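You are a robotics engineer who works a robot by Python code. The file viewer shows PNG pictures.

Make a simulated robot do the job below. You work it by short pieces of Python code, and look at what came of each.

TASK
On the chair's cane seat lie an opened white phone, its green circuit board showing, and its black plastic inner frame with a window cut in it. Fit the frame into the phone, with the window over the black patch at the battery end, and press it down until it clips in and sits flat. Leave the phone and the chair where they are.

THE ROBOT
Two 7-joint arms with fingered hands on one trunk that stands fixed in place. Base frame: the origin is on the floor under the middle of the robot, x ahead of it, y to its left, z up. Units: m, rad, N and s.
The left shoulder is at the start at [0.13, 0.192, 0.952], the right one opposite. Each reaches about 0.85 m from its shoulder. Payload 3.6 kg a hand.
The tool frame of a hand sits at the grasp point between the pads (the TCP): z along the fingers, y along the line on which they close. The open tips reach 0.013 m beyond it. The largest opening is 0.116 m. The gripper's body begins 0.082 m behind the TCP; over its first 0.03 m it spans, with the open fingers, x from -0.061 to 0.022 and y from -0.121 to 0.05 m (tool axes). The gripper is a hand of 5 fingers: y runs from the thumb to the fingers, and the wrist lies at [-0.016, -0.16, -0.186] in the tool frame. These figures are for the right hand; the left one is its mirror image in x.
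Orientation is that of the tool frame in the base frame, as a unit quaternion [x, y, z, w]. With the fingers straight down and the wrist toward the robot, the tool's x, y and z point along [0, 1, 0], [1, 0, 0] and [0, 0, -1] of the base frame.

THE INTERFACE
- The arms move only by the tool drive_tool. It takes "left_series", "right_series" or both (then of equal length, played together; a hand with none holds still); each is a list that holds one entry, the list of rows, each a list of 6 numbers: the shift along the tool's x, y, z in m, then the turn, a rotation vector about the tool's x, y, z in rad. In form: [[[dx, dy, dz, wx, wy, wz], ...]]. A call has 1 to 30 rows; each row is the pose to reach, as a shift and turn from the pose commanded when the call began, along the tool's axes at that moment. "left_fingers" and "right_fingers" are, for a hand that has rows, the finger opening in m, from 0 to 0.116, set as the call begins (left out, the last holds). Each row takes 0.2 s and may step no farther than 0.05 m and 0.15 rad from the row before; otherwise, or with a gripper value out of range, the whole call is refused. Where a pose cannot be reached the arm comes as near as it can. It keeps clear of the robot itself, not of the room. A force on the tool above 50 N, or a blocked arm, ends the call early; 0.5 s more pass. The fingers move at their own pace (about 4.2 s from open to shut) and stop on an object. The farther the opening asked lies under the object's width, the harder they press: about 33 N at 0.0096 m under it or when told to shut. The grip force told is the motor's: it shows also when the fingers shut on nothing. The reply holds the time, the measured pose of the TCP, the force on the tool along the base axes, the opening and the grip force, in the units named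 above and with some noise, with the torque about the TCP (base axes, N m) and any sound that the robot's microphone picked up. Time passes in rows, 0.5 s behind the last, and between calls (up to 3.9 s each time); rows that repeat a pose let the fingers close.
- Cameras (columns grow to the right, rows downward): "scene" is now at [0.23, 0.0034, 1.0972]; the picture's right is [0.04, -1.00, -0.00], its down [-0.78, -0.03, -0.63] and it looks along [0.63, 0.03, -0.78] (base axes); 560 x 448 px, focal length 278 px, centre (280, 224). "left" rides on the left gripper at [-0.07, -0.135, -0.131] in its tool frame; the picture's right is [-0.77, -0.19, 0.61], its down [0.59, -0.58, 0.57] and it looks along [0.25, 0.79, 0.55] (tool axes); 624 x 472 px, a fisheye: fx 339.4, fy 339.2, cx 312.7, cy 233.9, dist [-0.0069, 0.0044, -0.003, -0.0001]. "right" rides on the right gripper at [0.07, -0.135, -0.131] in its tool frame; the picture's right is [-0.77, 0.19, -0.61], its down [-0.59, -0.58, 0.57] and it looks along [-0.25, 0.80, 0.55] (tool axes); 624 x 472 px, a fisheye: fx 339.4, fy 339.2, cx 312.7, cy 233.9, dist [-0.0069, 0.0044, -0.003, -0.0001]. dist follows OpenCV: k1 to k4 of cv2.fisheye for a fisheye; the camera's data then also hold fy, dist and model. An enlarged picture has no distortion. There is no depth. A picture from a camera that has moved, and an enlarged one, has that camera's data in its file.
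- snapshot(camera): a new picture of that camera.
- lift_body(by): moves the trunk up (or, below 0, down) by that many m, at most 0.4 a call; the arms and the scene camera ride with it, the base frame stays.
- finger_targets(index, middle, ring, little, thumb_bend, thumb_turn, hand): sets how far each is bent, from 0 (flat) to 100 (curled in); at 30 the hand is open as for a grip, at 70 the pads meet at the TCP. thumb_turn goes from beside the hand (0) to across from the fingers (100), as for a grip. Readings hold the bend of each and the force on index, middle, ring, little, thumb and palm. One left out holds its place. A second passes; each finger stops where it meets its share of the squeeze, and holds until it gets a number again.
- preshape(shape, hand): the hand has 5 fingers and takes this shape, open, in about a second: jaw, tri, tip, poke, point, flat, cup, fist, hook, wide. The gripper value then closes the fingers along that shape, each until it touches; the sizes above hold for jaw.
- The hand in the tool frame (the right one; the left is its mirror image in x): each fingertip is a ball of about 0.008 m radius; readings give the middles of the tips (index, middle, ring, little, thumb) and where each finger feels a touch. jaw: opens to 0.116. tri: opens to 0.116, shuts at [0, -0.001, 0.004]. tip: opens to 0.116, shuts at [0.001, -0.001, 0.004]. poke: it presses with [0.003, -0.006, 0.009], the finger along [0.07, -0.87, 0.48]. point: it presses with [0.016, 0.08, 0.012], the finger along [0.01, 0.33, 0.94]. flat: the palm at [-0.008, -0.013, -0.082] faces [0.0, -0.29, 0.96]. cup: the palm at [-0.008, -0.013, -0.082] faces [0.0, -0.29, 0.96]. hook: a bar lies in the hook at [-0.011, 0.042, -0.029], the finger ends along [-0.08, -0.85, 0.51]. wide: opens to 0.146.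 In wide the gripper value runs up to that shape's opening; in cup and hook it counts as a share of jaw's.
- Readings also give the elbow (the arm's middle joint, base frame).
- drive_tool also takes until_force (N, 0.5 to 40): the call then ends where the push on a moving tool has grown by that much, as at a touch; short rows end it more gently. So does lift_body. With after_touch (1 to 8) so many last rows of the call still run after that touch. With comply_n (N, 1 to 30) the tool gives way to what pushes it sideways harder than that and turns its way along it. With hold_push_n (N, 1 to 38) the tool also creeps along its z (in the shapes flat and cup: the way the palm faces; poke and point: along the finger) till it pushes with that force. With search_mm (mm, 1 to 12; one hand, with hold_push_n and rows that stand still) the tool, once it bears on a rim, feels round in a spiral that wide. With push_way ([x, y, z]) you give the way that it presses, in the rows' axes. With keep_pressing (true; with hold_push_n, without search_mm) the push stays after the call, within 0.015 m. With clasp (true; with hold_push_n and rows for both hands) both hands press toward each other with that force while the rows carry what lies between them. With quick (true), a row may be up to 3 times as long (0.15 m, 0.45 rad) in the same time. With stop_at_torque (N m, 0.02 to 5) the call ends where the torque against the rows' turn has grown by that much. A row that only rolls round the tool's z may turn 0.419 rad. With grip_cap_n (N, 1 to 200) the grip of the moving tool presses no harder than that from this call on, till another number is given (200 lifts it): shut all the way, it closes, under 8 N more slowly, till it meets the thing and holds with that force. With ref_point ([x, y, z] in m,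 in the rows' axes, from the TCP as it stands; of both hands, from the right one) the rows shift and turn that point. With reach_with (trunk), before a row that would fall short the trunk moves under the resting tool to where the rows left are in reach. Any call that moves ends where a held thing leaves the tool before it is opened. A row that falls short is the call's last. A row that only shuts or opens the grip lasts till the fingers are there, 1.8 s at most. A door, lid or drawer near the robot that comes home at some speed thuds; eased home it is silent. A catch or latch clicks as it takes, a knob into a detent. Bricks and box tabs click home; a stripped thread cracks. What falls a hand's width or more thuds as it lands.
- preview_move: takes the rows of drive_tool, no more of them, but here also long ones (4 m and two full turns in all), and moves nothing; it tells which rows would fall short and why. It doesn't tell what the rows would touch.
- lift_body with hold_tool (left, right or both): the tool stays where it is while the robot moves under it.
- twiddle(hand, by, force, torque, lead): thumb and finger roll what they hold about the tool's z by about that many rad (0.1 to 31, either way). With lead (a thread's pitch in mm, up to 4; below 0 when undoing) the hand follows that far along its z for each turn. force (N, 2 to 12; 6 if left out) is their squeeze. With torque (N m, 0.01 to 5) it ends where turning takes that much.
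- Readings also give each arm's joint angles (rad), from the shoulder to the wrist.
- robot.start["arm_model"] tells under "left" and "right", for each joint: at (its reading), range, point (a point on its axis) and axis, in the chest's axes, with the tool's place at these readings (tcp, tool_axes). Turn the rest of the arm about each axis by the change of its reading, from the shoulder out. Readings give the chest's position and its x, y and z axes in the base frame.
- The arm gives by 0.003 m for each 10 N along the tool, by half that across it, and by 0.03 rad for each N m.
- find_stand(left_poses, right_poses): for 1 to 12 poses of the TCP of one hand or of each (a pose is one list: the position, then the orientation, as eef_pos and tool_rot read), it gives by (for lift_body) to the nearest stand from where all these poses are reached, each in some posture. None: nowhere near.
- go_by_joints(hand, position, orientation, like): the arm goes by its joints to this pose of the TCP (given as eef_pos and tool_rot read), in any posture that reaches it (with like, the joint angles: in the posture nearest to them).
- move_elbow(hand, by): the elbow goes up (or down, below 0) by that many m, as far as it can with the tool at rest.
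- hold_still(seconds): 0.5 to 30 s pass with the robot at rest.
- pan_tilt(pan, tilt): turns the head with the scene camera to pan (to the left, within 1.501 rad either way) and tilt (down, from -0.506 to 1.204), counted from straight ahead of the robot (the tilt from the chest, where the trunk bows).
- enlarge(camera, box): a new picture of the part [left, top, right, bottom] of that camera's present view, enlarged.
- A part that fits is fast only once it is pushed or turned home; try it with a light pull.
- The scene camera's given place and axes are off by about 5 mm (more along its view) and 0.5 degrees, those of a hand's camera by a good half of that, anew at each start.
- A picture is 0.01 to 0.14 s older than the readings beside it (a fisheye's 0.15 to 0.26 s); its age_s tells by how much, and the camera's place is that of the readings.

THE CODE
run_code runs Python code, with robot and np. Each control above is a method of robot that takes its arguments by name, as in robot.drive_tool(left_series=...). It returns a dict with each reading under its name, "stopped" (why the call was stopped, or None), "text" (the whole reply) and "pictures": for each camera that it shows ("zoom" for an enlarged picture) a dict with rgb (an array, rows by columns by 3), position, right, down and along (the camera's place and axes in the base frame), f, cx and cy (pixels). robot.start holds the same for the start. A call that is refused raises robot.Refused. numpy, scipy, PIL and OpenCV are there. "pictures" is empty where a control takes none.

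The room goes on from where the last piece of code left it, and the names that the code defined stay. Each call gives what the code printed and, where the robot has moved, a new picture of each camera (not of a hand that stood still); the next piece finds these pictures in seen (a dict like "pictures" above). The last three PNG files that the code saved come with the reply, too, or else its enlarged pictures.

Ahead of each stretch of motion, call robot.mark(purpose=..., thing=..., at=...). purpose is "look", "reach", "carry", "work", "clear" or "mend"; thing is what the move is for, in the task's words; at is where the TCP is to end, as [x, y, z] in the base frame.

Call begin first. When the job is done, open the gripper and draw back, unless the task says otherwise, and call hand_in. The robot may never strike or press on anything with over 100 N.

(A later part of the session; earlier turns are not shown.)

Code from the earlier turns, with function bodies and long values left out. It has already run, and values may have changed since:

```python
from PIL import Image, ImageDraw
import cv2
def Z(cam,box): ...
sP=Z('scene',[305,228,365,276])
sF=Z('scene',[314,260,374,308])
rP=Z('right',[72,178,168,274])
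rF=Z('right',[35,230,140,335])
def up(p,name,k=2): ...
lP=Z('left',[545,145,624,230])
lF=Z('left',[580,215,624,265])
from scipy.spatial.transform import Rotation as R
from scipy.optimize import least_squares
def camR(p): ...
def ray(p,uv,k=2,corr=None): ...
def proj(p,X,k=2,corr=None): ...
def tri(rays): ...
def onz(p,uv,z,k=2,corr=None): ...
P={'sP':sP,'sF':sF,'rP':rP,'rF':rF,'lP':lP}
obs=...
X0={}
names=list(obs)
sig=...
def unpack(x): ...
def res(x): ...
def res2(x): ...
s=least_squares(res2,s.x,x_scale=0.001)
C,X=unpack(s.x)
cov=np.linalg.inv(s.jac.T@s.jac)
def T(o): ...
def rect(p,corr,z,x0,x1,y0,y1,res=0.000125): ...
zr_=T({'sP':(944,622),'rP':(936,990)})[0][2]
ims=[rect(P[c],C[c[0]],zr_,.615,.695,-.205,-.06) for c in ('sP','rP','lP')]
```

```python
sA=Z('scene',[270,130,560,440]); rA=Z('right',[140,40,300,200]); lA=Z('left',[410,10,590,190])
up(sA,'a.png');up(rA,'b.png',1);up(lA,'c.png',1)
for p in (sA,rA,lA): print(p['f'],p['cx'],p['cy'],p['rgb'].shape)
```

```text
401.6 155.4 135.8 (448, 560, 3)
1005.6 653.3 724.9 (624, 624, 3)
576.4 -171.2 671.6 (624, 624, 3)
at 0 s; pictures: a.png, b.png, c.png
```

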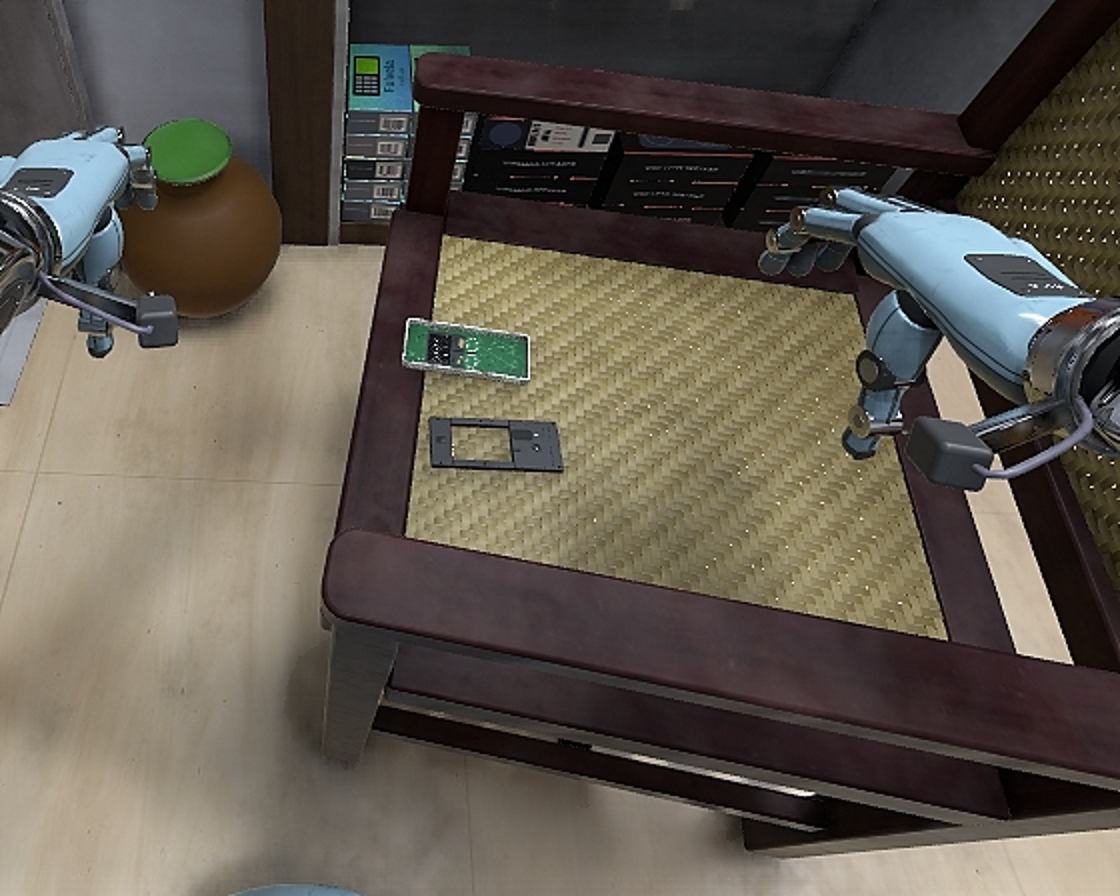

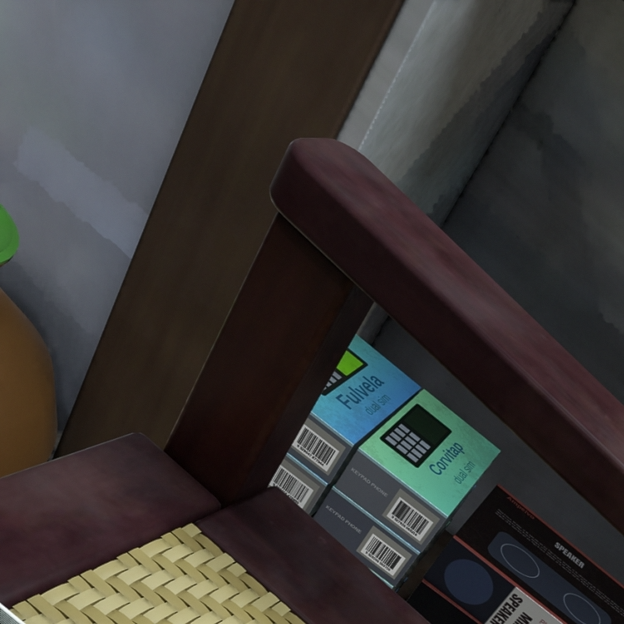

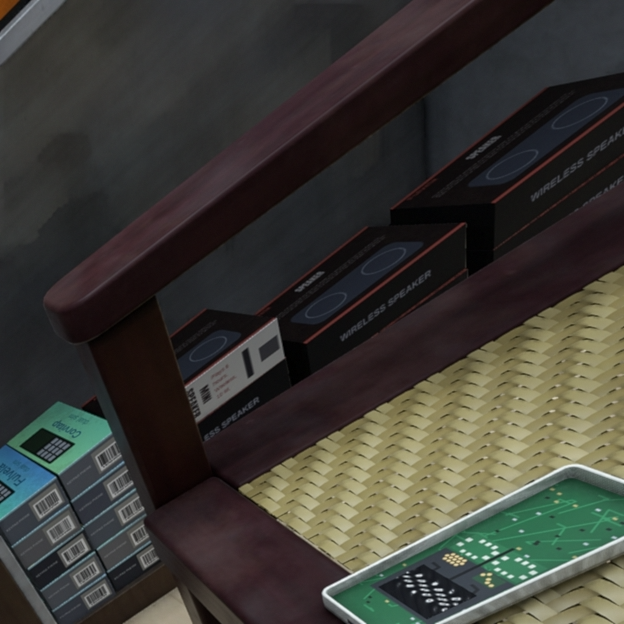

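```python
def TT(l): 
    Xx,e=tri([ray(p,uv,k,C[c]) for p,uv,k,c in l]);return Xx,np.array(e)*1000
print('far arm top near-front corner',TT([(sA,(422,80),2,'s'),(rA,(292,155),1,'r'),(lA,(65,312),1,'l')]))
print('far arm top far-front corner',TT([(sA,(430,54),2,'s'),(rA,(335,140),1,'r'),(lA,(48,290),1,'l')]))
print('post top',TT([(sA,(421,107),2,'s'),(rA,(279,213),1,'r'),(lA,(89,342),1,'l')]))
print('cane corner',TT([(sA,(443,234),2,'s'),(rA,(194,522),1,'r'),(lA,(238,487),1,'l')]))
for z in (0.60,0.62,0.64):
    print(z)
    for uv in [(345,530),(330,545),(323,600),(340,615),(945,640),(1110,770)]: print('  ',uv,onz(sA,uv,z,2,C['s']))
print('seat')
for uv in [(443,234),(855,293),(945,640),(405,538),(393,210),(335,538),(388,690),(1005,820),(400,645)]: print('  ',uv,onz(sA,uv,.443,2,C['s']))
rB=Z('right',[0,300,172,472]);up(rB,'a.png',1);print(rB['f'],rB['cx'],rB['cy'])
rH=Z('right',[240,140,440,430]);up(rH,'b.png',2)
sH=Z('scene',[425,180,560,310]);up(sH,'c.png',2)
```

```text
far arm top near-front corner (array([ 0.8465, -0.0796,  0.6168]), array([2.7776, 2.2966, 2.018 ]))
far arm top far-front corner (array([ 0.8721, -0.0857,  0.6261]), array([4.5467, 3.7229, 2.0911]))
post top (array([ 0.8425, -0.0841,  0.5909]), array([2.1787, 0.7009, 2.1959]))
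cane corner (array([ 0.8066, -0.1242,  0.4433]), array([0.7128, 0.3382, 0.4387]))
0.6
   (345, 530) [ 0.4157 -0.0175  0.6   ]
   (330, 545) [ 0.4057 -0.0082  0.6   ]
   (323, 600) [ 0.3722 -0.005   0.6   ]
   (340, 615) [ 0.3641 -0.0154  0.6   ]
   (945, 640) [ 0.3663 -0.3712  0.6   ]
   (1110, 770) [ 0.3036 -0.4311  0.6   ]
0.62
   (345, 530) [ 0.4082 -0.0168  0.62  ]
   (330, 545) [ 0.3986 -0.0079  0.62  ]
   (323, 600) [ 0.3665 -0.0048  0.62  ]
   (340, 615) [ 0.3586 -0.0148  0.62  ]
   (945, 640) [ 0.3608 -0.3564  0.62  ]
   (1110, 770) [ 0.3005 -0.4139  0.62  ]
0.64
   (345, 530) [ 0.4007 -0.0161  0.64  ]
   (330, 545) [ 0.3915 -0.0076  0.64  ]
   (323, 600) [ 0.3607 -0.0046  0.64  ]
   (340, 615) [ 0.3532 -0.0142  0.64  ]
   (945, 640) [ 0.3553 -0.3417  0.64  ]
   (1110, 770) [ 0.2975 -0.3968  0.64  ]
seat
   (443, 234) [ 0.8066 -0.1235  0.443 ]
   (855, 293) [ 0.747  -0.5434  0.443 ]
   (945, 640) [ 0.4097 -0.487   0.443 ]
   (405, 538) [ 0.4701 -0.0726  0.443 ]
   (393, 210) [ 0.8394 -0.0699  0.443 ]
   (335, 538) [ 0.4674 -0.0146  0.443 ]
   (388, 690) [ 0.3554 -0.0567  0.443 ]
   (1005, 820) [ 0.2942 -0.4767  0.443 ]
   (400, 645) [ 0.387  -0.0664  0.443 ]
322.5 691.6 -67.9
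at 0 s; pictures: a.png, b.png, c.png
```

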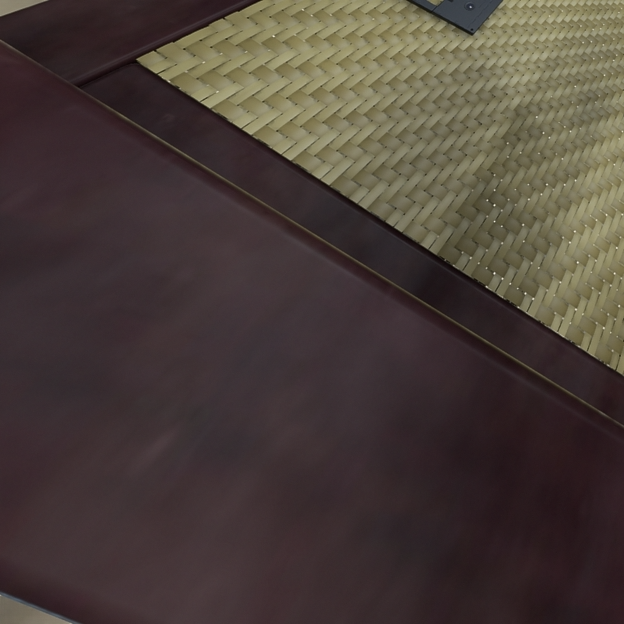

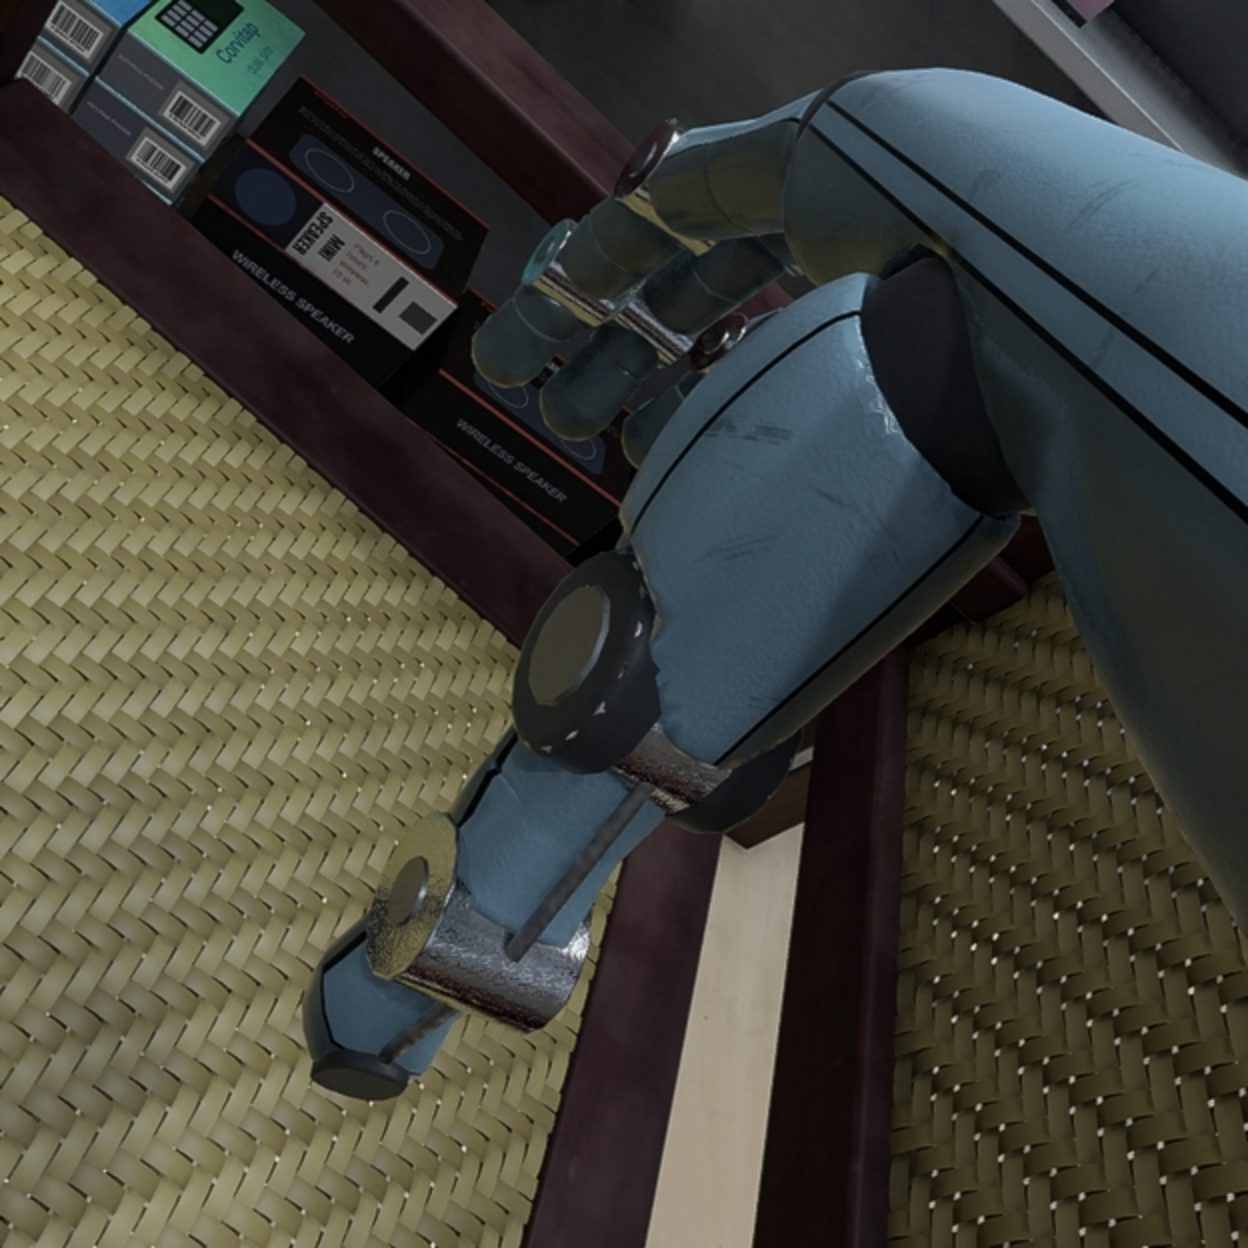

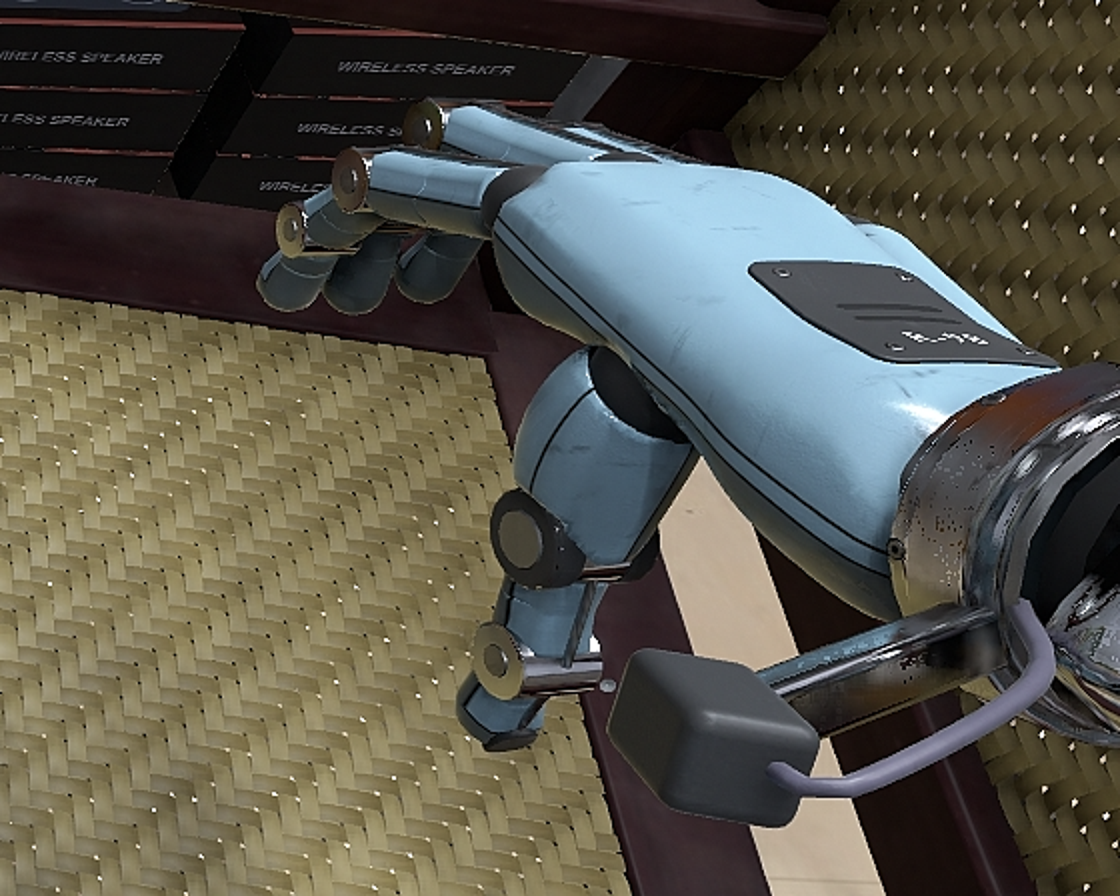

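```python
def Rtool(yaw):  # yaw: heading of the tool's y axis in base; z straight down
    y=np.array([np.cos(yaw),np.sin(yaw),0]);z=np.array([0,0,-1.]);return R.from_matrix(np.array([np.cross(y,z),y,z]).T)
def pose(p,r): return list(map(float,p))+list(map(float,r.as_quat()))
d=np.radians
G=[0.5575,-0.155,0.456];Pl=[0.652,-0.136,0.461]
for h,yw in (('left',-90),('right',90)):
    ps=[pose(G,Rtool(d(yw))),pose(Pl,Rtool(d(yw-7.1))),pose(np.add(Pl,[0,0,.04]),Rtool(d(yw-7.1)))]
    print(h,robot.find_stand(**{h+'_poses':ps})['text'])
    print(h,robot.find_stand(**{h+'_poses':ps[:1]})['text'])
    p0=np.array(robot.start[h+'_eef_pos']);r0=R.from_quat(robot.start[h+'_tool_rot'])
    rows=[]
    for p,r in [(np.add(G,[0,0,.06]),Rtool(d(yw))),(G,Rtool(d(yw))),(np.add(Pl,[0,0,.03]),Rtool(d(yw-7.1))),(Pl,Rtool(d(yw-7.1)))]:
        rows.append([float(v) for v in np.r_[r0.inv().apply(np.array(p)-p0),(r0.inv()*r).as_rotvec()]])
    pv=robot.preview_move(**{h+'_series':[rows]});print(pv)
```

```text
left by: None
left by: -0.1
{'stopped': None, 'text': 'left hand would fall short: row 3, 4 (row 3: the arm is stretched; short by 0.045 m and 0.052 rad; the last pose is in reach with the trunk moved by -0.15 m; with reach_with the robot looks for a place from which the rows are in reach)\nleft fingertips at the last pose, as now bent (base frame): [[0.634, -0.2, 0.456], [0.653, -0.203, 0.456], [0.671, -0.205, 0.462], [0.687, -0.207, 0.482], [0.66, -0.07, 0.457]]', 'left hand would fall short': 'row 3, 4 (row 3: the arm is stretched; short by 0.045 m and 0.052 rad; the last pose is in reach with the trunk moved by -0.15 m; with reach_with the robot looks for a place from which the rows are in reach)', 'left fingertips at the last pose, as now bent (base frame)': [[0.634, -0.2, 0.456],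 [0.653, -0.203, 0.456], [0.671, -0.205, 0.462], [0.687, -0.207, 0.482], [0.66, -0.07, 0.457]], 'pictures': {}}
right by: -0.1
right by: -0.1
{'stopped': None, 'text': 'every row is in reach\nright fingertips at the last pose, as now bent (base frame): [[0.65, -0.07, 0.456], [0.669, -0.072, 0.456], [0.687, -0.075, 0.461], [0.702, -0.077, 0.481], [0.642, -0.203, 0.457]]', 'every row is in reach': '', 'right fingertips at the last pose, as now bent (base frame)': [[0.65, -0.07, 0.456], [0.669, -0.072, 0.456], [0.687, -0.075, 0.461], [0.702, -0.077, 0.481], [0.642, -0.203, 0.457]], 'pictures': {}}
at 0 s; pictures: scene
```

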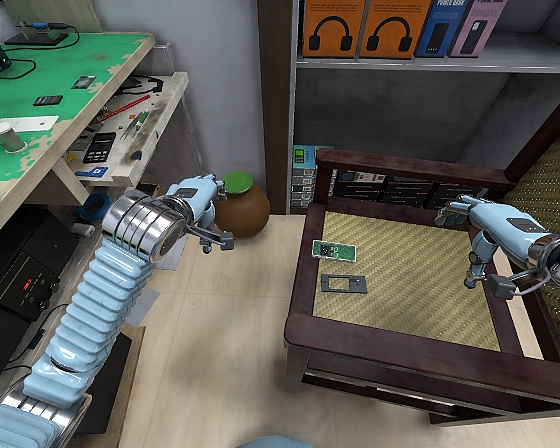

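```python
AM=robot.start['arm_model']['right']
def fk(q,cp,ca):
    Rr=np.eye(3);t=np.zeros(3);pts=[]
    for i in range(7):
        p=np.array(AM['point'][i]);a=np.array(AM['axis'][i]);pts.append(Rr@p+t)
        Ri=R.from_rotvec(a/np.linalg.norm(a)*(q[i]-AM['at'][i])).as_matrix()
        t=Rr@(p-Ri@p)+t;Rr=Rr@Ri
    A=np.array(ca).T
    return A@(Rr@np.array(AM['tcp'])+t)+cp, A@Rr@np.array(AM['tool_axes']).T, np.array(pts)@A.T+cp
cp0=np.array(robot.start['chest position']);ca0=robot.start['chest axes']
print(fk(AM['at'],cp0,ca0))
rng=np.array(AM['range'])
def ik(p,r,q0,cp,ca):
    def f(q):
        x,M,_=fk(q,cp,ca);return np.r_[(x-p)*10,(R.from_matrix(M)*r.inv()).as_rotvec()*2,(q-q0)*0.02]
    s=least_squares(f,q0,bounds=(rng[:,0],rng[:,1]));return s.x,np.linalg.norm(s.fun[:3])/10
from scipy.spatial.transform import Slerp
p0=np.array(robot.start['right_eef_pos']);r0=R.from_quat(robot.start['right_tool_rot'])
for dz in (0,-0.05,-0.1):
    q=np.array(AM['at']);pa,ra=p0,r0;print('dz',dz)
    for p,r in [(np.add(G,[0,0,.08]),Rtool(d(90))),(np.array(G),Rtool(d(90))),(np.array(Pl),Rtool(d(83))),(np.add(Pl,[0.006,0.045,0]),Rtool(d(83)))]:
        for t in np.linspace(0,1,11)[1:]:
            q,e=ik(pa+(p-pa)*t,ra*R.from_rotvec((ra.inv()*r).as_rotvec()*t),q,cp0+[0,0,dz],ca0)
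        pa,ra=p,r;pts=fk(q,cp0+[0,0,dz],ca0)[2];print(q,round(e,4),'elbow',pts[3],'wrist',pts[5])
```

```text
(array([ 0.5109, -0.3094,  0.6854]), array([[ 0.    ,  1.    ,  0.0038],
       [ 1.    ,  0.    , -0.0007],
       [-0.0007,  0.0038, -1.    ]]), array([[ 0.1205, -0.1256,  0.9521],
       [ 0.1197, -0.1936,  0.9524],
       [ 0.1113, -0.2853,  0.9352],
       [ 0.1201, -0.5004,  0.8884],
       [ 0.2063, -0.4585,  0.8769],
       [ 0.3501, -0.3256,  0.8711],
       [ 0.3911, -0.3256,  0.8345]]))
dz 0
[ 0.8368  0.908  -0.5884  1.3247  1.8606 -1.1824 -1.4343] 0.0 elbow [ 0.3027 -0.3964  0.7836] wrist [ 0.5736 -0.3151  0.7224]
[ 0.841   0.7548 -0.6226  1.0378  1.8463 -1.1633 -1.6621] 0.0 elbow [ 0.3098 -0.3595  0.7528] wrist [ 0.5737 -0.3151  0.6424]
[ 1.226   0.4768 -0.6097  0.2398  1.8727 -1.2368 -1.9149] 0.0002 elbow [ 0.4025 -0.2507  0.7935] wrist [ 0.6482 -0.2967  0.6476]
[ 1.2277  0.4283 -0.6307  0.3097  1.8503 -1.1683 -1.8259] 0.0 elbow [ 0.4023 -0.2359  0.7884] wrist [ 0.6546 -0.2518  0.6474]
dz -0.05
[ 0.8335  0.9514 -0.4934  1.4466  1.8342 -1.2502 -1.3061] 0.0 elbow [ 0.3002 -0.4072  0.7449] wrist [ 0.5736 -0.3151  0.7224]
[ 0.8118  0.8258 -0.5416  1.2311  1.7986 -1.2079 -1.502 ] 0.0 elbow [ 0.3008 -0.38    0.7139] wrist [ 0.5737 -0.3151  0.6424]
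[ 1.0884  0.6445 -0.5636  0.752   1.7823 -1.2202 -1.581 ] 0.0 elbow [ 0.3725 -0.3116  0.733 ] wrist [ 0.6485 -0.2968  0.6474]
[ 1.1173  0.5819 -0.5946  0.7687  1.7469 -1.1644 -1.5117] 0.0 elbow [ 0.38   -0.2912  0.7301] wrist [ 0.6545 -0.2519  0.6474]
dz -0.1
[ 0.844   0.9731 -0.3896  1.5364  1.8163 -1.3364 -1.1884] 0.0 elbow [ 0.3017 -0.4125  0.704 ] wrist [ 0.5736 -0.3151  0.7224]
[ 0.7982  0.8692 -0.4452  1.3752  1.762  -1.2773 -1.3641] 0.0 elbow [ 0.2965 -0.3924  0.6732] wrist [ 0.5737 -0.3151  0.6424]
[ 1.0615  0.7128 -0.4891  0.9597  1.7199 -1.2711 -1.4085] 0.0 elbow [ 0.3645 -0.3335  0.6895] wrist [ 0.6485 -0.2969  0.6474]
[ 1.0961  0.6484 -0.5254  0.9733  1.6771 -1.2197 -1.338 ] 0.0 elbow [ 0.3742 -0.3127  0.6862] wrist [ 0.6545 -0.2519  0.6474]
at 0 s; pictures: none, as the robot has not moved
```

```python
last=robot.start
def cur(): return np.array(last['right_eef_pos']),R.from_quat(last['right_tool_rot'])
def show(r=None):
    r=r or last
    print('\n'.join(l for l in r['text'].split('\n') if not l.startswith('left_') and not l.startswith('chest ax') and not l.startswith('head')))
def rows_of(poses,base=None):
    p0,r0=base or cur()
    return [[float(v) for v in np.r_[r0.inv().apply(np.array(p)-p0),(r0.inv()*r).as_rotvec()]] for p,r in poses]
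def drive(poses,base=None,**kw):
    global last
    last=robot.drive_tool(right_series=[rows_of(poses,base)],**kw);return last
sm=lambda t:(lambda u:u*u*(3-2*u))(np.clip(t,0,1))
def rl(ra,rb,t): return ra*R.from_rotvec((ra.inv()*rb).as_rotvec()*t)
H=np.array([0.5575,-0.1545,0.485]);rG=Rtool(d(90))
robot.mark(purpose='reach',thing='black plastic inner frame',at=[0.5575,-0.1545,0.456])
last=robot.lift_body(by=-0.04);show()
last=robot.preshape(shape='wide',hand='right');show()
p0,r0=cur();N=16;ps=[]
for i in range(1,N+1):
    t=i/N;e=0.5*t+0.5*sm(t)
    p=p0+(H-p0)*np.array([sm(t/0.9),sm(t/0.9),sm(t)**1.3]);u=min(1,t/0.9)
    ps.append((p,rl(r0,rG,0.5*u+0.5*sm(u))))
print(robot.preview_move(right_series=[rows_of(ps)])['text'])
drive(ps,right_fingers=0.132);show()
```

```text
time_s: 1.1
right_eef_pos: [0.5136, -0.3081, 0.6442]
right_tool_rot: [0.707, 0.708, -0.002, -0.002]
right_force: [-0.5, 0.5, -0.9]
right_wrist_torque: [-0.01, 0.02, -0.01]
right_width: 0.1159
right_gripper_force: 0.0
right_shape: jaw
right_bend: [30.0, 30.0, 30.0, 30.0, 30.0, 98.0]
right_finger forces: [0.0, 0.0, 0.0, 0.0, 0.0, 0.1]
right_fingertips: [[0.0088, 0.0665, 0.0053], [-0.01, 0.0667, 0.005], [-0.0285, 0.0665, -0.0001], [-0.0439, 0.0651, -0.0194], [-0.0004, -0.0671, 0.0044]]
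right_joint angles: [-0.019, 1.14, 0.29, 2.433, 0.651, -1.107, 0.747]
right_elbow: [0.1079, -0.4799, 0.7887]
trunk travel left (down, up): [-0.112, 0.651]
chest position: [0.1224, -0.0004, 0.92]
time_s: 2.0
right_eef_pos: [0.5134, -0.3081, 0.6444]
right_tool_rot: [0.707, 0.708, -0.002, -0.002]
right_force: [0.0, -0.1, -0.7]
right_wrist_torque: [0.0, -0.03, 0.0]
right_width: 0.1414
right_gripper_force: 0.1
right_shape: wide
right_bend: [22.0, 23.0, 22.0, 19.0, 38.0, 97.0]
right_finger forces: [0.0, 0.0, 0.0, 0.1, 0.0, 0.1]
right_fingertips: [[0.0096, 0.081, -0.0038], [-0.0102, 0.08, -0.0053], [-0.028, 0.081, -0.0087], [-0.0448, 0.076, -0.0298], [0.0, -0.0801, -0.0032]]
right_joint angles: [-0.021, 1.141, 0.291, 2.433, 0.651, -1.107, 0.749]
right_elbow: [0.1079, -0.4799, 0.7887]
trunk travel left (down, up): [-0.112, 0.651]
chest position: [0.1224, -0.0005, 0.9199]
every row is in reach
right fingertips at the last pose, as now bent (base frame): [[0.549, -0.074, 0.49], [0.568, -0.075, 0.49], [0.586, -0.074, 0.494], [0.602, -0.079, 0.515], [0.558, -0.235, 0.488]]
time_s: 3.9
right_eef_pos: [0.5296, -0.2517, 0.6097]
right_tool_rot: [0.46, 0.888, -0.005, 0.002]
right_force: [0.5, 0.1, 0.8]
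right_wrist_torque: [0.02, -0.01, 0.01]
right_width: 0.1314
right_gripper_force: 0.1
right_shape: wide
right_bend: [26.0, 26.0, 26.0, 25.0, 37.0, 97.0]
right_finger forces: [0.0, 0.1, 0.0, 0.1, 0.0, 0.0]
right_fingertips: [[0.0084, 0.0735, -0.001], [-0.0102, 0.0743, 0.0006], [-0.0287, 0.074, -0.0045], [-0.0438, 0.0713, -0.0237], [0.0001, -0.0746, -0.0001]]
right_joint angles: [0.105, 1.401, 0.005, 2.169, 1.229, -0.588, 0.021]
right_elbow: [0.1599, -0.5002, 0.8493]
right joints allow a turn about the tool's z of: [1.222, 0.0]
the right forearm leant on something, up to 16 N
trunk travel left (down, up): [-0.112, 0.65]
chest position: [0.1219, -0.0001, 0.92]
stops so far: 1
stopped in row 8 (right hand): the arm was blocked; the commanded pose is now the measured one
at 4 s; pictures: scene, right, left
```

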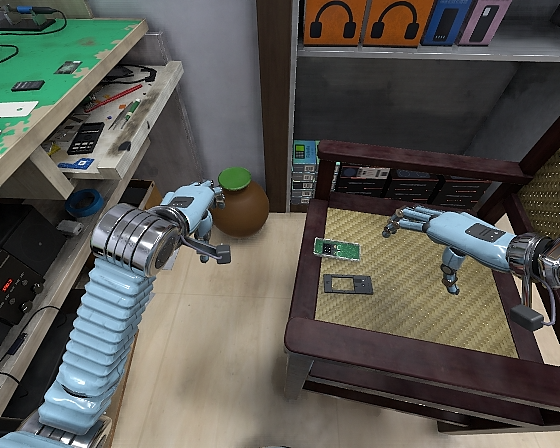

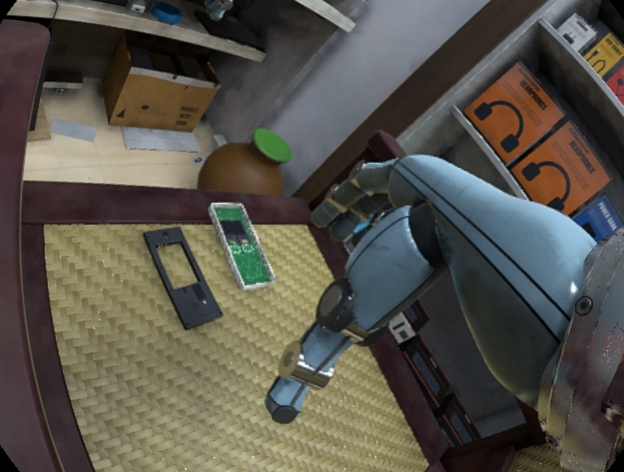

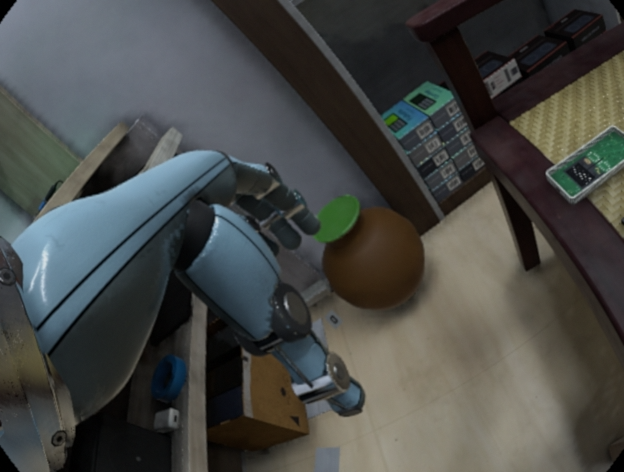

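```python
st1=last
sP1=Z('scene',[305,228,380,300]); rP1=Z('right',[135,195,285,335])
robot.mark(purpose='look',thing="chair's back beside the right forearm",at=list(map(float,cur()[0])))
last=robot.pan_tilt(pan=-1.05,tilt=0.62);show()
sB=robot.snapshot(camera='scene')['pictures']['scene'];up(sB,'a.png');print({a:b for a,b in sB.items() if a!='rgb'})
print(fk(last['right_joint angles'],np.array(last['chest position']),last['chest axes']))
```

```text
time_s: 5.7
right_eef_pos: [0.5283, -0.2513, 0.609]
right_tool_rot: [0.464, 0.886, -0.003, 0.001]
right_force: [0.6, -0.1, -0.2]
right_wrist_torque: [0.0, 0.01, 0.03]
right_width: 0.1314
right_gripper_force: 0.0
right_shape: wide
right_bend: [26.0, 26.0, 26.0, 25.0, 37.0, 97.0]
right_finger forces: [0.0, 0.0, 0.1, 0.0, 0.0, 0.1]
right_fingertips: [[0.0084, 0.0735, -0.001], [-0.0102, 0.0743, 0.0006], [-0.0287, 0.074, -0.0045], [-0.0438, 0.0713, -0.0237], [0.0001, -0.0746, -0.0001]]
right_joint angles: [0.099, 1.398, 0.01, 2.173, 1.216, -0.592, 0.037]
right_elbow: [0.1599, -0.4997, 0.8467]
the right forearm leant on something, up to 10 N
trunk travel left (down, up): [-0.112, 0.65]
chest position: [0.1224, -0.0005, 0.9199]
stops so far: 1
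{'position': array([ 0.2192, -0.0792,  1.0773]), 'right': array([-0.8666, -0.499 ,  0.0043]), 'down': array([-0.2942,  0.5039, -0.8121]), 'along': array([ 0.403 , -0.705 , -0.5835]), 'f': 277.9, 'cx': 280.0, 'cy': 224.0, 'age_s': 0.021}
(array([ 0.5265, -0.2523,  0.6112]), array([[-0.5702,  0.8215,  0.0022],
       [ 0.8214,  0.5702, -0.0085],
       [-0.0082, -0.003 , -1.    ]]), array([[ 0.1359, -0.1249,  0.9123],
       [ 0.1378, -0.1929,  0.9116],
       [ 0.1354, -0.2851,  0.8953],
       [ 0.1578, -0.4993,  0.8488],
       [ 0.2467, -0.469 ,  0.8264],
       [ 0.4038, -0.3554,  0.7982],
       [ 0.4375, -0.3324,  0.7613]]))
at 6 s; pictures: scene, a.png
```

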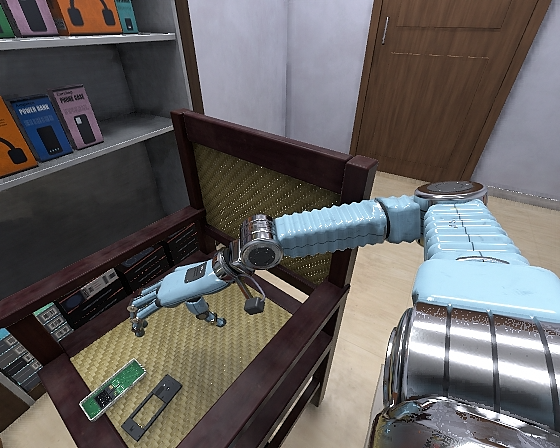

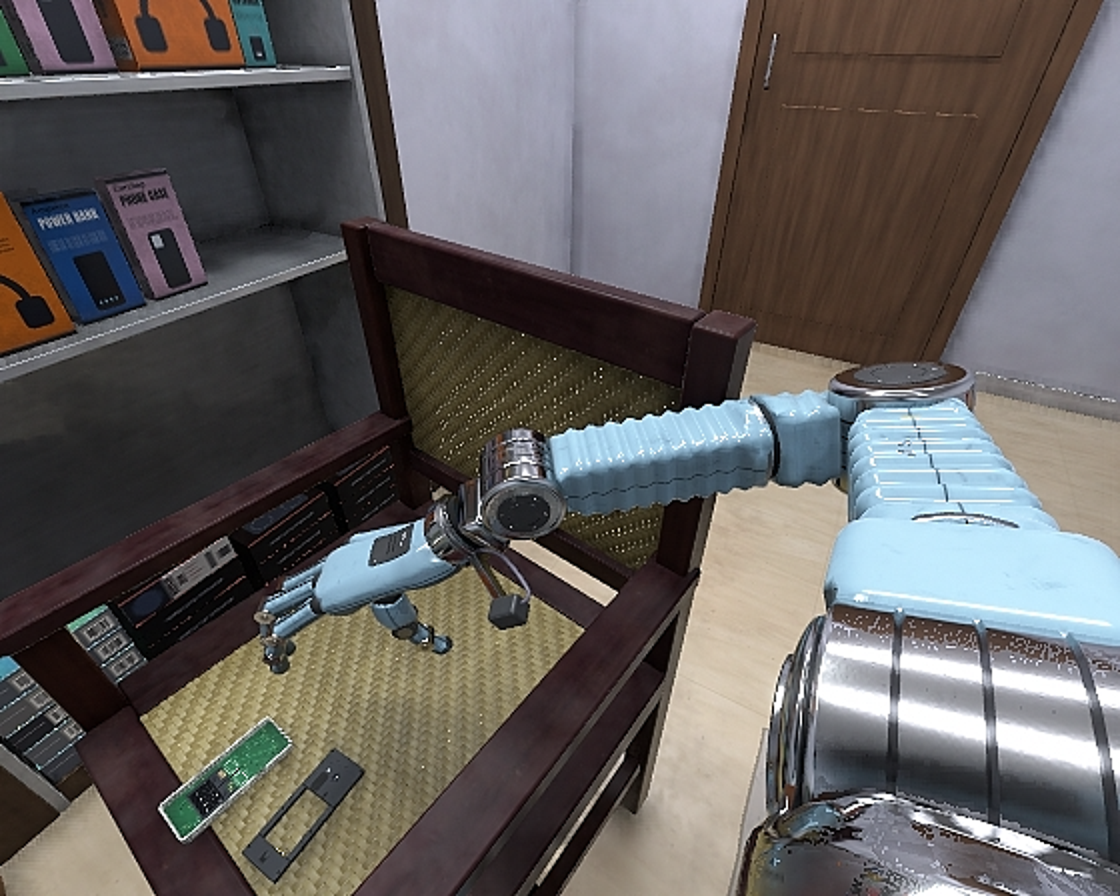

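```python
for uv in [(655,560),(690,575),(700,570)]: print(uv,onz(sB,uv,.62,2,C['s']))
for z in (.86,.88,.9):
    print(z,[onz(sB,uv,z,2,C['s']) for uv in [(695,325),(735,340),(755,320),(342,222),(368,228)]])
print('armrest',[onz(sB,uv,.62,2,C['s']) for uv in [(340,893),(435,893),(500,724)]])
print('far arm',[onz(sB,uv,.62,2,C['s']) for uv in [(380,412),(405,422)]])
print('frame holes',[onz(sB,uv,.4488,2,C['s']) for uv in [(245,851),(276,882),(333,749),(364,768)]])
cp1=np.array(last['chest position']);ca1=last['chest axes']
q=np.array([-0.021, 1.141, 0.291, 2.433, 0.651, -1.107, 0.749])
for p,r in ps:
    q,e=ik(p,r,q,cp1,ca1);pts=fk(q,cp1,ca1)[2];print(p,q.round(2),pts[3],pts[5])
```

```text
(655, 560) [ 0.3281 -0.4991  0.62  ]
(690, 575) [ 0.2875 -0.4981  0.62  ]
(700, 570) [ 0.2804 -0.5103  0.62  ]
0.86 [array([ 0.3496, -0.5847,  0.86  ]), array([ 0.3067, -0.5713,  0.86  ]), array([ 0.3022, -0.6275,  0.86  ]), array([ 0.9264, -0.6719,  0.86  ]), array([ 0.8698, -0.6685,  0.86  ])]
0.88 [array([ 0.3374, -0.539 ,  0.88  ]), array([ 0.2983, -0.5268,  0.88  ]), array([ 0.2942, -0.5779,  0.88  ]), array([ 0.8621, -0.6183,  0.88  ]), array([ 0.8106, -0.6152,  0.88  ])]
0.9 [array([ 0.3251, -0.4932,  0.9   ]), array([ 0.2899, -0.4822,  0.9   ]), array([ 0.2863, -0.5283,  0.9   ]), array([ 0.7978, -0.5647,  0.9   ]), array([ 0.7514, -0.5619,  0.9   ])]
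armrest [array([ 0.399 , -0.1148,  0.62  ]), array([ 0.344 , -0.1465,  0.62  ]), array([ 0.3717, -0.2625,  0.62  ])]
far arm [array([ 0.8064, -0.568 ,  0.62  ]), array([ 0.7546, -0.5666,  0.62  ])]
frame holes [array([ 0.5719, -0.1063,  0.4488]), array([ 0.5253, -0.1049,  0.4488]), array([ 0.5735, -0.2159,  0.4488]), array([ 0.5293, -0.2185,  0.4488])]
[ 0.514  -0.306   0.6439] [-0.02  1.17  0.29  2.4   0.71 -1.04  0.68] [ 0.1115 -0.4834  0.7972] [ 0.3563 -0.3328  0.8312]
[ 0.5157 -0.3     0.6417] [-0.04  1.2   0.29  2.36  0.79 -0.96  0.59] [ 0.1123 -0.4867  0.8058] [ 0.3608 -0.3402  0.8289]
[ 0.5183 -0.2909  0.6372] [-0.04  1.23  0.26  2.32  0.87 -0.87  0.48] [ 0.1172 -0.4903  0.8153] [ 0.3683 -0.3465  0.8243]
[ 0.5217 -0.2791  0.6301] [-0.01  1.28  0.21  2.28  0.97 -0.78  0.35] [ 0.1269 -0.4938  0.8251] [ 0.3789 -0.3516  0.8172]
[ 0.5257 -0.2654  0.6206] [ 0.04  1.32  0.12  2.22  1.1  -0.69  0.18] [ 0.1413 -0.496   0.8323] [ 0.3929 -0.3551  0.8075]
[ 0.53   -0.2503  0.6087] [ 0.13  1.33  0.02  2.15  1.26 -0.65 -0.04] [ 0.158  -0.4948  0.8296] [ 0.4101 -0.3567  0.7956]
[ 0.5345 -0.2345  0.5949] [ 0.24  1.29 -0.08  2.07  1.41 -0.68 -0.3 ] [ 0.1747 -0.4887  0.8138] [ 0.43   -0.3562  0.7817]
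[ 0.5391 -0.2186  0.5797] [ 0.35  1.23 -0.15  1.99  1.53 -0.76 -0.53] [ 0.1924 -0.4786  0.7927] [ 0.452  -0.3533  0.7664]
[ 0.5435 -0.2031  0.5635] [ 0.44  1.16 -0.22  1.89  1.61 -0.84 -0.73] [ 0.2115 -0.4657  0.7727] [ 0.4751 -0.3484  0.7502]
[ 0.5477 -0.1888  0.5472] [ 0.53  1.09 -0.28  1.79  1.67 -0.93 -0.9 ] [ 0.2312 -0.4511  0.7561] [ 0.4982 -0.3416  0.7338]
[ 0.5513 -0.1761  0.5313] [ 0.61  1.02 -0.33  1.69  1.7  -1.02 -1.04] [ 0.2506 -0.4358  0.7432] [ 0.5202 -0.3339  0.7178]
[ 0.5542 -0.1659  0.5166] [ 0.68  0.97 -0.37  1.59  1.73 -1.1  -1.17] [ 0.2684 -0.4208  0.7339] [ 0.5401 -0.3261  0.7031]
[ 0.5563 -0.1586  0.5039] [ 0.74  0.92 -0.41  1.49  1.74 -1.16 -1.28] [ 0.2837 -0.4073  0.7278] [ 0.5569 -0.3194  0.6903]
[ 0.5574 -0.1548  0.4938] [ 0.78  0.88 -0.44  1.41  1.75 -1.22 -1.37] [ 0.2956 -0.3966  0.7244] [ 0.5698 -0.3152  0.6803]
[ 0.5575 -0.1545  0.4873] [ 0.79  0.87 -0.45  1.38  1.75 -1.23 -1.41] [ 0.2991 -0.3923  0.7224] [ 0.5737 -0.3146  0.6738]
[ 0.5575 -0.1545  0.485 ] [ 0.79  0.87 -0.45  1.37  1.75 -1.23 -1.41] [ 0.2992 -0.3914  0.7215] [ 0.5737 -0.3146  0.6714]
at 6 s; pictures: none, as the robot has not moved
```

```python
cyaw=d(-8.2);cx_=np.array([np.cos(cyaw),np.sin(cyaw),0]);cy_=np.array([-np.sin(cyaw),np.cos(cyaw),0])
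def boxd(Xs,o,lo,hi,lean=0):
    L=np.stack([(Xs-o)@cx_,(Xs-o)@cy_+lean*(Xs[:,2]-.62),Xs[:,2]],-1)
    return np.linalg.norm(np.maximum(0,np.maximum(np.array(lo)-L,L-np.array(hi))),axis=1).min()
def clear(pts):
    Xs=np.vstack([np.linspace(pts[i],pts[i+1],15) for i in (2,3,4,5)])
    o=np.array([.2875,-.495,0])
    return boxd(Xs,o,[0,-.045,0],[.52,0,.885],0.1),boxd(Xs,o,[-.005,0,.59],[.055,.5,.625])
def swivel(q,dz,cp,ca):
    x0,M0,pt0=fk(q,cp,ca)
    def f(qq):
        x,M,pt=fk(qq,cp,ca);return np.r_[(x-x0)*10,R.from_matrix(M@M0.T).as_rotvec()*2,(pt[3,2]-pt0[3,2]-dz)*10,(qq-q)*.001]
    return least_squares(f,q,bounds=(rng[:,0],rng[:,1])).x
qn=np.array(last['right_joint angles']);print('now',clear(fk(qn,cp1,ca1)[2]))
p0,r0=cur()
def path2(N=12):
    out=[]
    for i in range(1,N+1):
        t=i/N
        out.append((p0+(H-p0)*np.array([sm(t/0.8),sm(t/0.6),sm(t)]),rl(r0,rG,0.4*t+0.6*sm(t))))
    return out
for dz in (0,-.03,-.05,-.08):
    q=swivel(qn,dz,cp1,ca1);print('dz',dz,np.round(clear(fk(q,cp1,ca1)[2]),3),fk(q,cp1,ca1)[2][3]);L=[]
    for p,r in path2()+[(np.array(G),rG),(np.add(G,[.02,0,.03]),rG),(np.add(Pl,[0,0,.03]),Rtool(d(83))),(np.array(Pl),Rtool(d(83)))]:
        q,e=ik(p,r,q,cp1,ca1);pts=fk(q,cp1,ca1)[2];L.append(list(clear(pts))+[pts[3,2]])
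    print(np.array(L).T.round(3))
# did the chair shift?
for nm,p,c in (('s',sP1,'s'),('r',rP1,'r')):
    im=Image.fromarray(p['rgb']).resize((p['rgb'].shape[1]*2,p['rgb'].shape[0]*2),Image.BICUBIC);dr=ImageDraw.Draw(im)
    for n in names:
        u,v=proj(p,X[n],2,C[c]);dr.ellipse([u-3,v-3,u+3,v+3],outline='red')
    im.save(nm+'.png')
```

```text
now (np.float64(0.05986544387716951), np.float64(0.15336542287668326))
dz 0 [0.06  0.153] [ 0.1578 -0.4993  0.8488]
[[0.056 0.054 0.055 0.058 0.062 0.067 0.074 0.081 0.089 0.098 0.106 0.111 0.121 0.125 0.178 0.194]
 [0.152 0.15  0.147 0.145 0.133 0.118 0.104 0.094 0.086 0.081 0.08  0.081 0.065 0.087 0.109 0.099]
 [0.846 0.836 0.82  0.801 0.782 0.765 0.752 0.742 0.735 0.731 0.729 0.729 0.718 0.73  0.739 0.731]]
dz -0.03 [0.066 0.153] [ 0.1494 -0.492   0.8188]
[[0.062 0.059 0.061 0.064 0.068 0.073 0.08  0.086 0.094 0.102 0.109 0.114 0.124 0.128 0.181 0.196]
 [0.152 0.15  0.147 0.141 0.125 0.11  0.097 0.087 0.079 0.075 0.074 0.075 0.059 0.082 0.104 0.096]
 [0.817 0.81  0.797 0.781 0.765 0.751 0.74  0.732 0.727 0.723 0.722 0.722 0.712 0.724 0.735 0.728]]
dz -0.05 [0.07  0.153] [ 0.1451 -0.4852  0.7988]
[[0.067 0.064 0.065 0.068 0.073 0.078 0.084 0.09  0.098 0.105 0.112 0.117 0.127 0.131 0.183 0.198]
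 [0.152 0.15  0.146 0.132 0.117 0.103 0.091 0.081 0.074 0.07  0.07  0.071 0.056 0.078 0.101 0.093]
 [0.797 0.791 0.781 0.767 0.754 0.741 0.731 0.725 0.72  0.718 0.717 0.717 0.707 0.72  0.732 0.725]]
dz -0.08 [0.078 0.152] [ 0.1405 -0.4719  0.7688]
[[0.075 0.072 0.073 0.077 0.082 0.087 0.092 0.098 0.105 0.112 0.118 0.122 0.132 0.135 0.187 0.201]
 [0.148 0.141 0.13  0.116 0.103 0.091 0.081 0.072 0.066 0.063 0.062 0.064 0.049 0.071 0.096 0.089]
 [0.767 0.763 0.755 0.745 0.734 0.725 0.717 0.713 0.71  0.708 0.708 0.709 0.7   0.712 0.727 0.721]]
at 6 s; pictures: s.png, r.png
```

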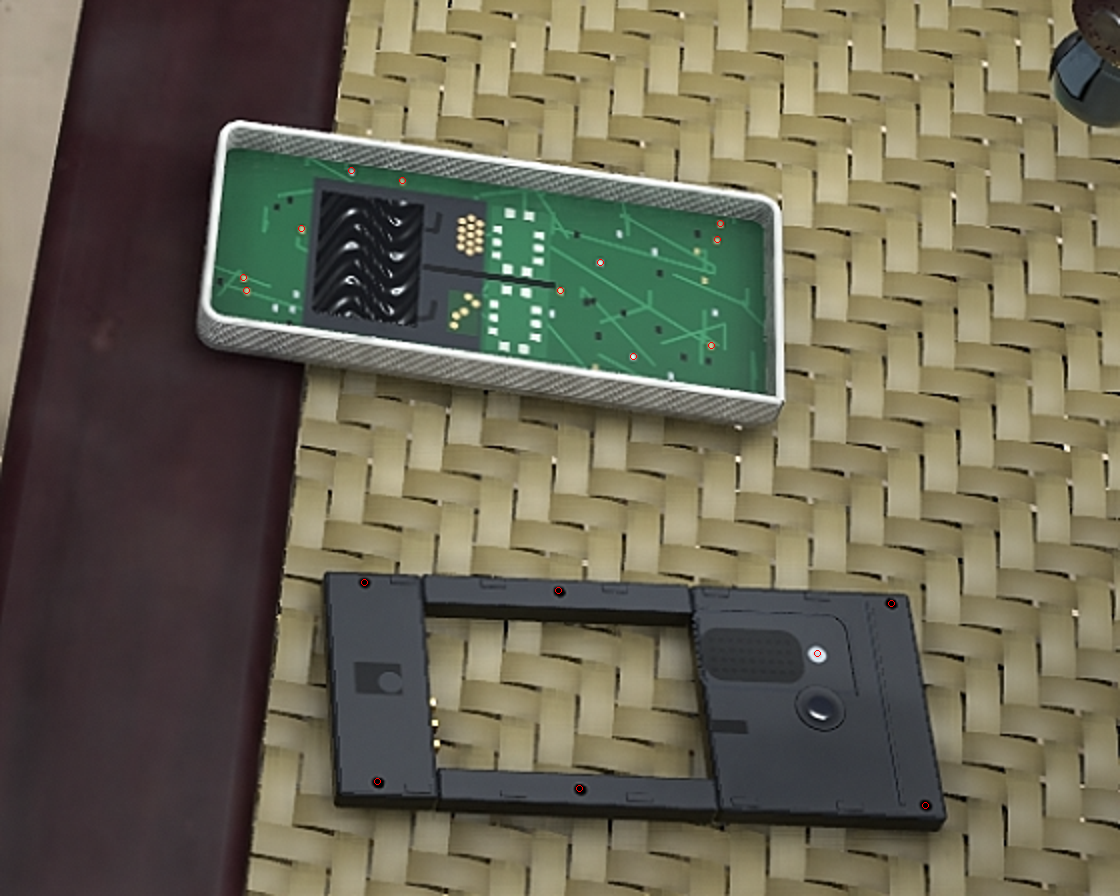

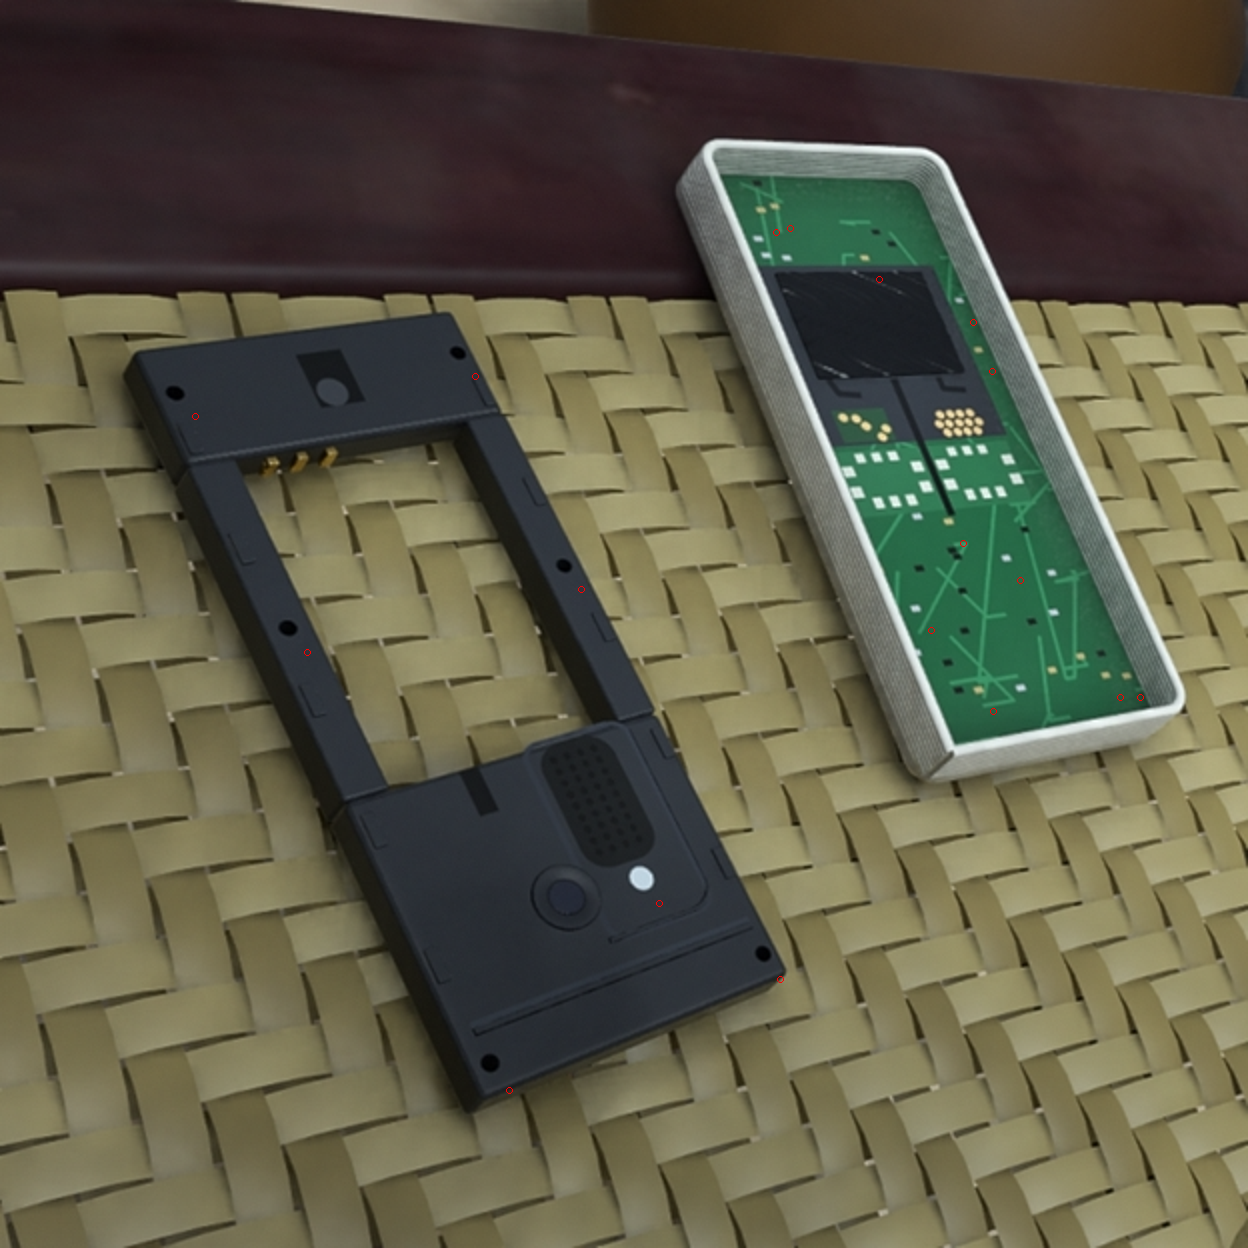

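```python
H=np.array([0.556,-0.1535,0.492])
def path3(N=14):
    out=[]
    for i in range(1,N+1):
        t=i/N;u=min(1,t/0.55)
        out.append((p0+(H-p0)*np.array([sm((t-.15)/.8),1-(1-u)**2*(1+u),sm(t)]),rl(r0,rG,sm((t-.15)/.85))))
    return out
for dz in (0,-.03):
    q=swivel(qn,dz,cp1,ca1);L=[]
    for p,r in path3()+[(np.array(G),rG)]:
        q,e=ik(p,r,q,cp1,ca1);pts=fk(q,cp1,ca1)[2];L.append(list(clear(pts))+[pts[3,2]])
    print(np.array(L).T.round(3))
    for up_ in (.02,.04,.06):
        q2=swivel(q,up_,cp1,ca1);print(up_,np.round(clear(fk(q2,cp1,ca1)[2]),3),q2.round(2))
```

```text
[[0.062 0.068 0.073 0.074 0.073 0.07  0.069 0.07  0.075 0.081 0.089 0.098 0.105 0.108 0.121]
 [0.15  0.145 0.138 0.132 0.128 0.127 0.121 0.11  0.1   0.092 0.087 0.085 0.085 0.084 0.065]
 [0.833 0.815 0.799 0.788 0.782 0.778 0.771 0.76  0.75  0.741 0.736 0.733 0.731 0.731 0.718]]
0.02 [0.113 0.083] [ 0.86  0.92 -0.68  1.29  1.92 -1.09 -1.53]
0.04 [0.11  0.101] [ 0.93  0.99 -0.84  1.29  2.06 -1.01 -1.57]
0.06 [0.109 0.119] [ 1.02  1.04 -1.02  1.29  2.21 -0.93 -1.63]
[[0.068 0.074 0.079 0.081 0.08  0.077 0.076 0.077 0.08  0.086 0.094 0.102 0.109 0.111 0.124]
 [0.15  0.145 0.138 0.132 0.128 0.122 0.113 0.103 0.093 0.085 0.08  0.079 0.079 0.079 0.06 ]
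 [0.806 0.792 0.778 0.769 0.764 0.76  0.755 0.747 0.738 0.732 0.728 0.725 0.725 0.724 0.712]]
0.02 [0.115 0.078] [ 0.85  0.9  -0.63  1.28  1.88 -1.12 -1.52]
0.04 [0.11  0.096] [ 0.91  0.97 -0.79  1.29  2.02 -1.03 -1.56]
0.06 [0.109 0.114] [ 0.99  1.02 -0.97  1.29  2.16 -0.95 -1.61]
at 6 s; pictures: none, as the robot has not moved
```

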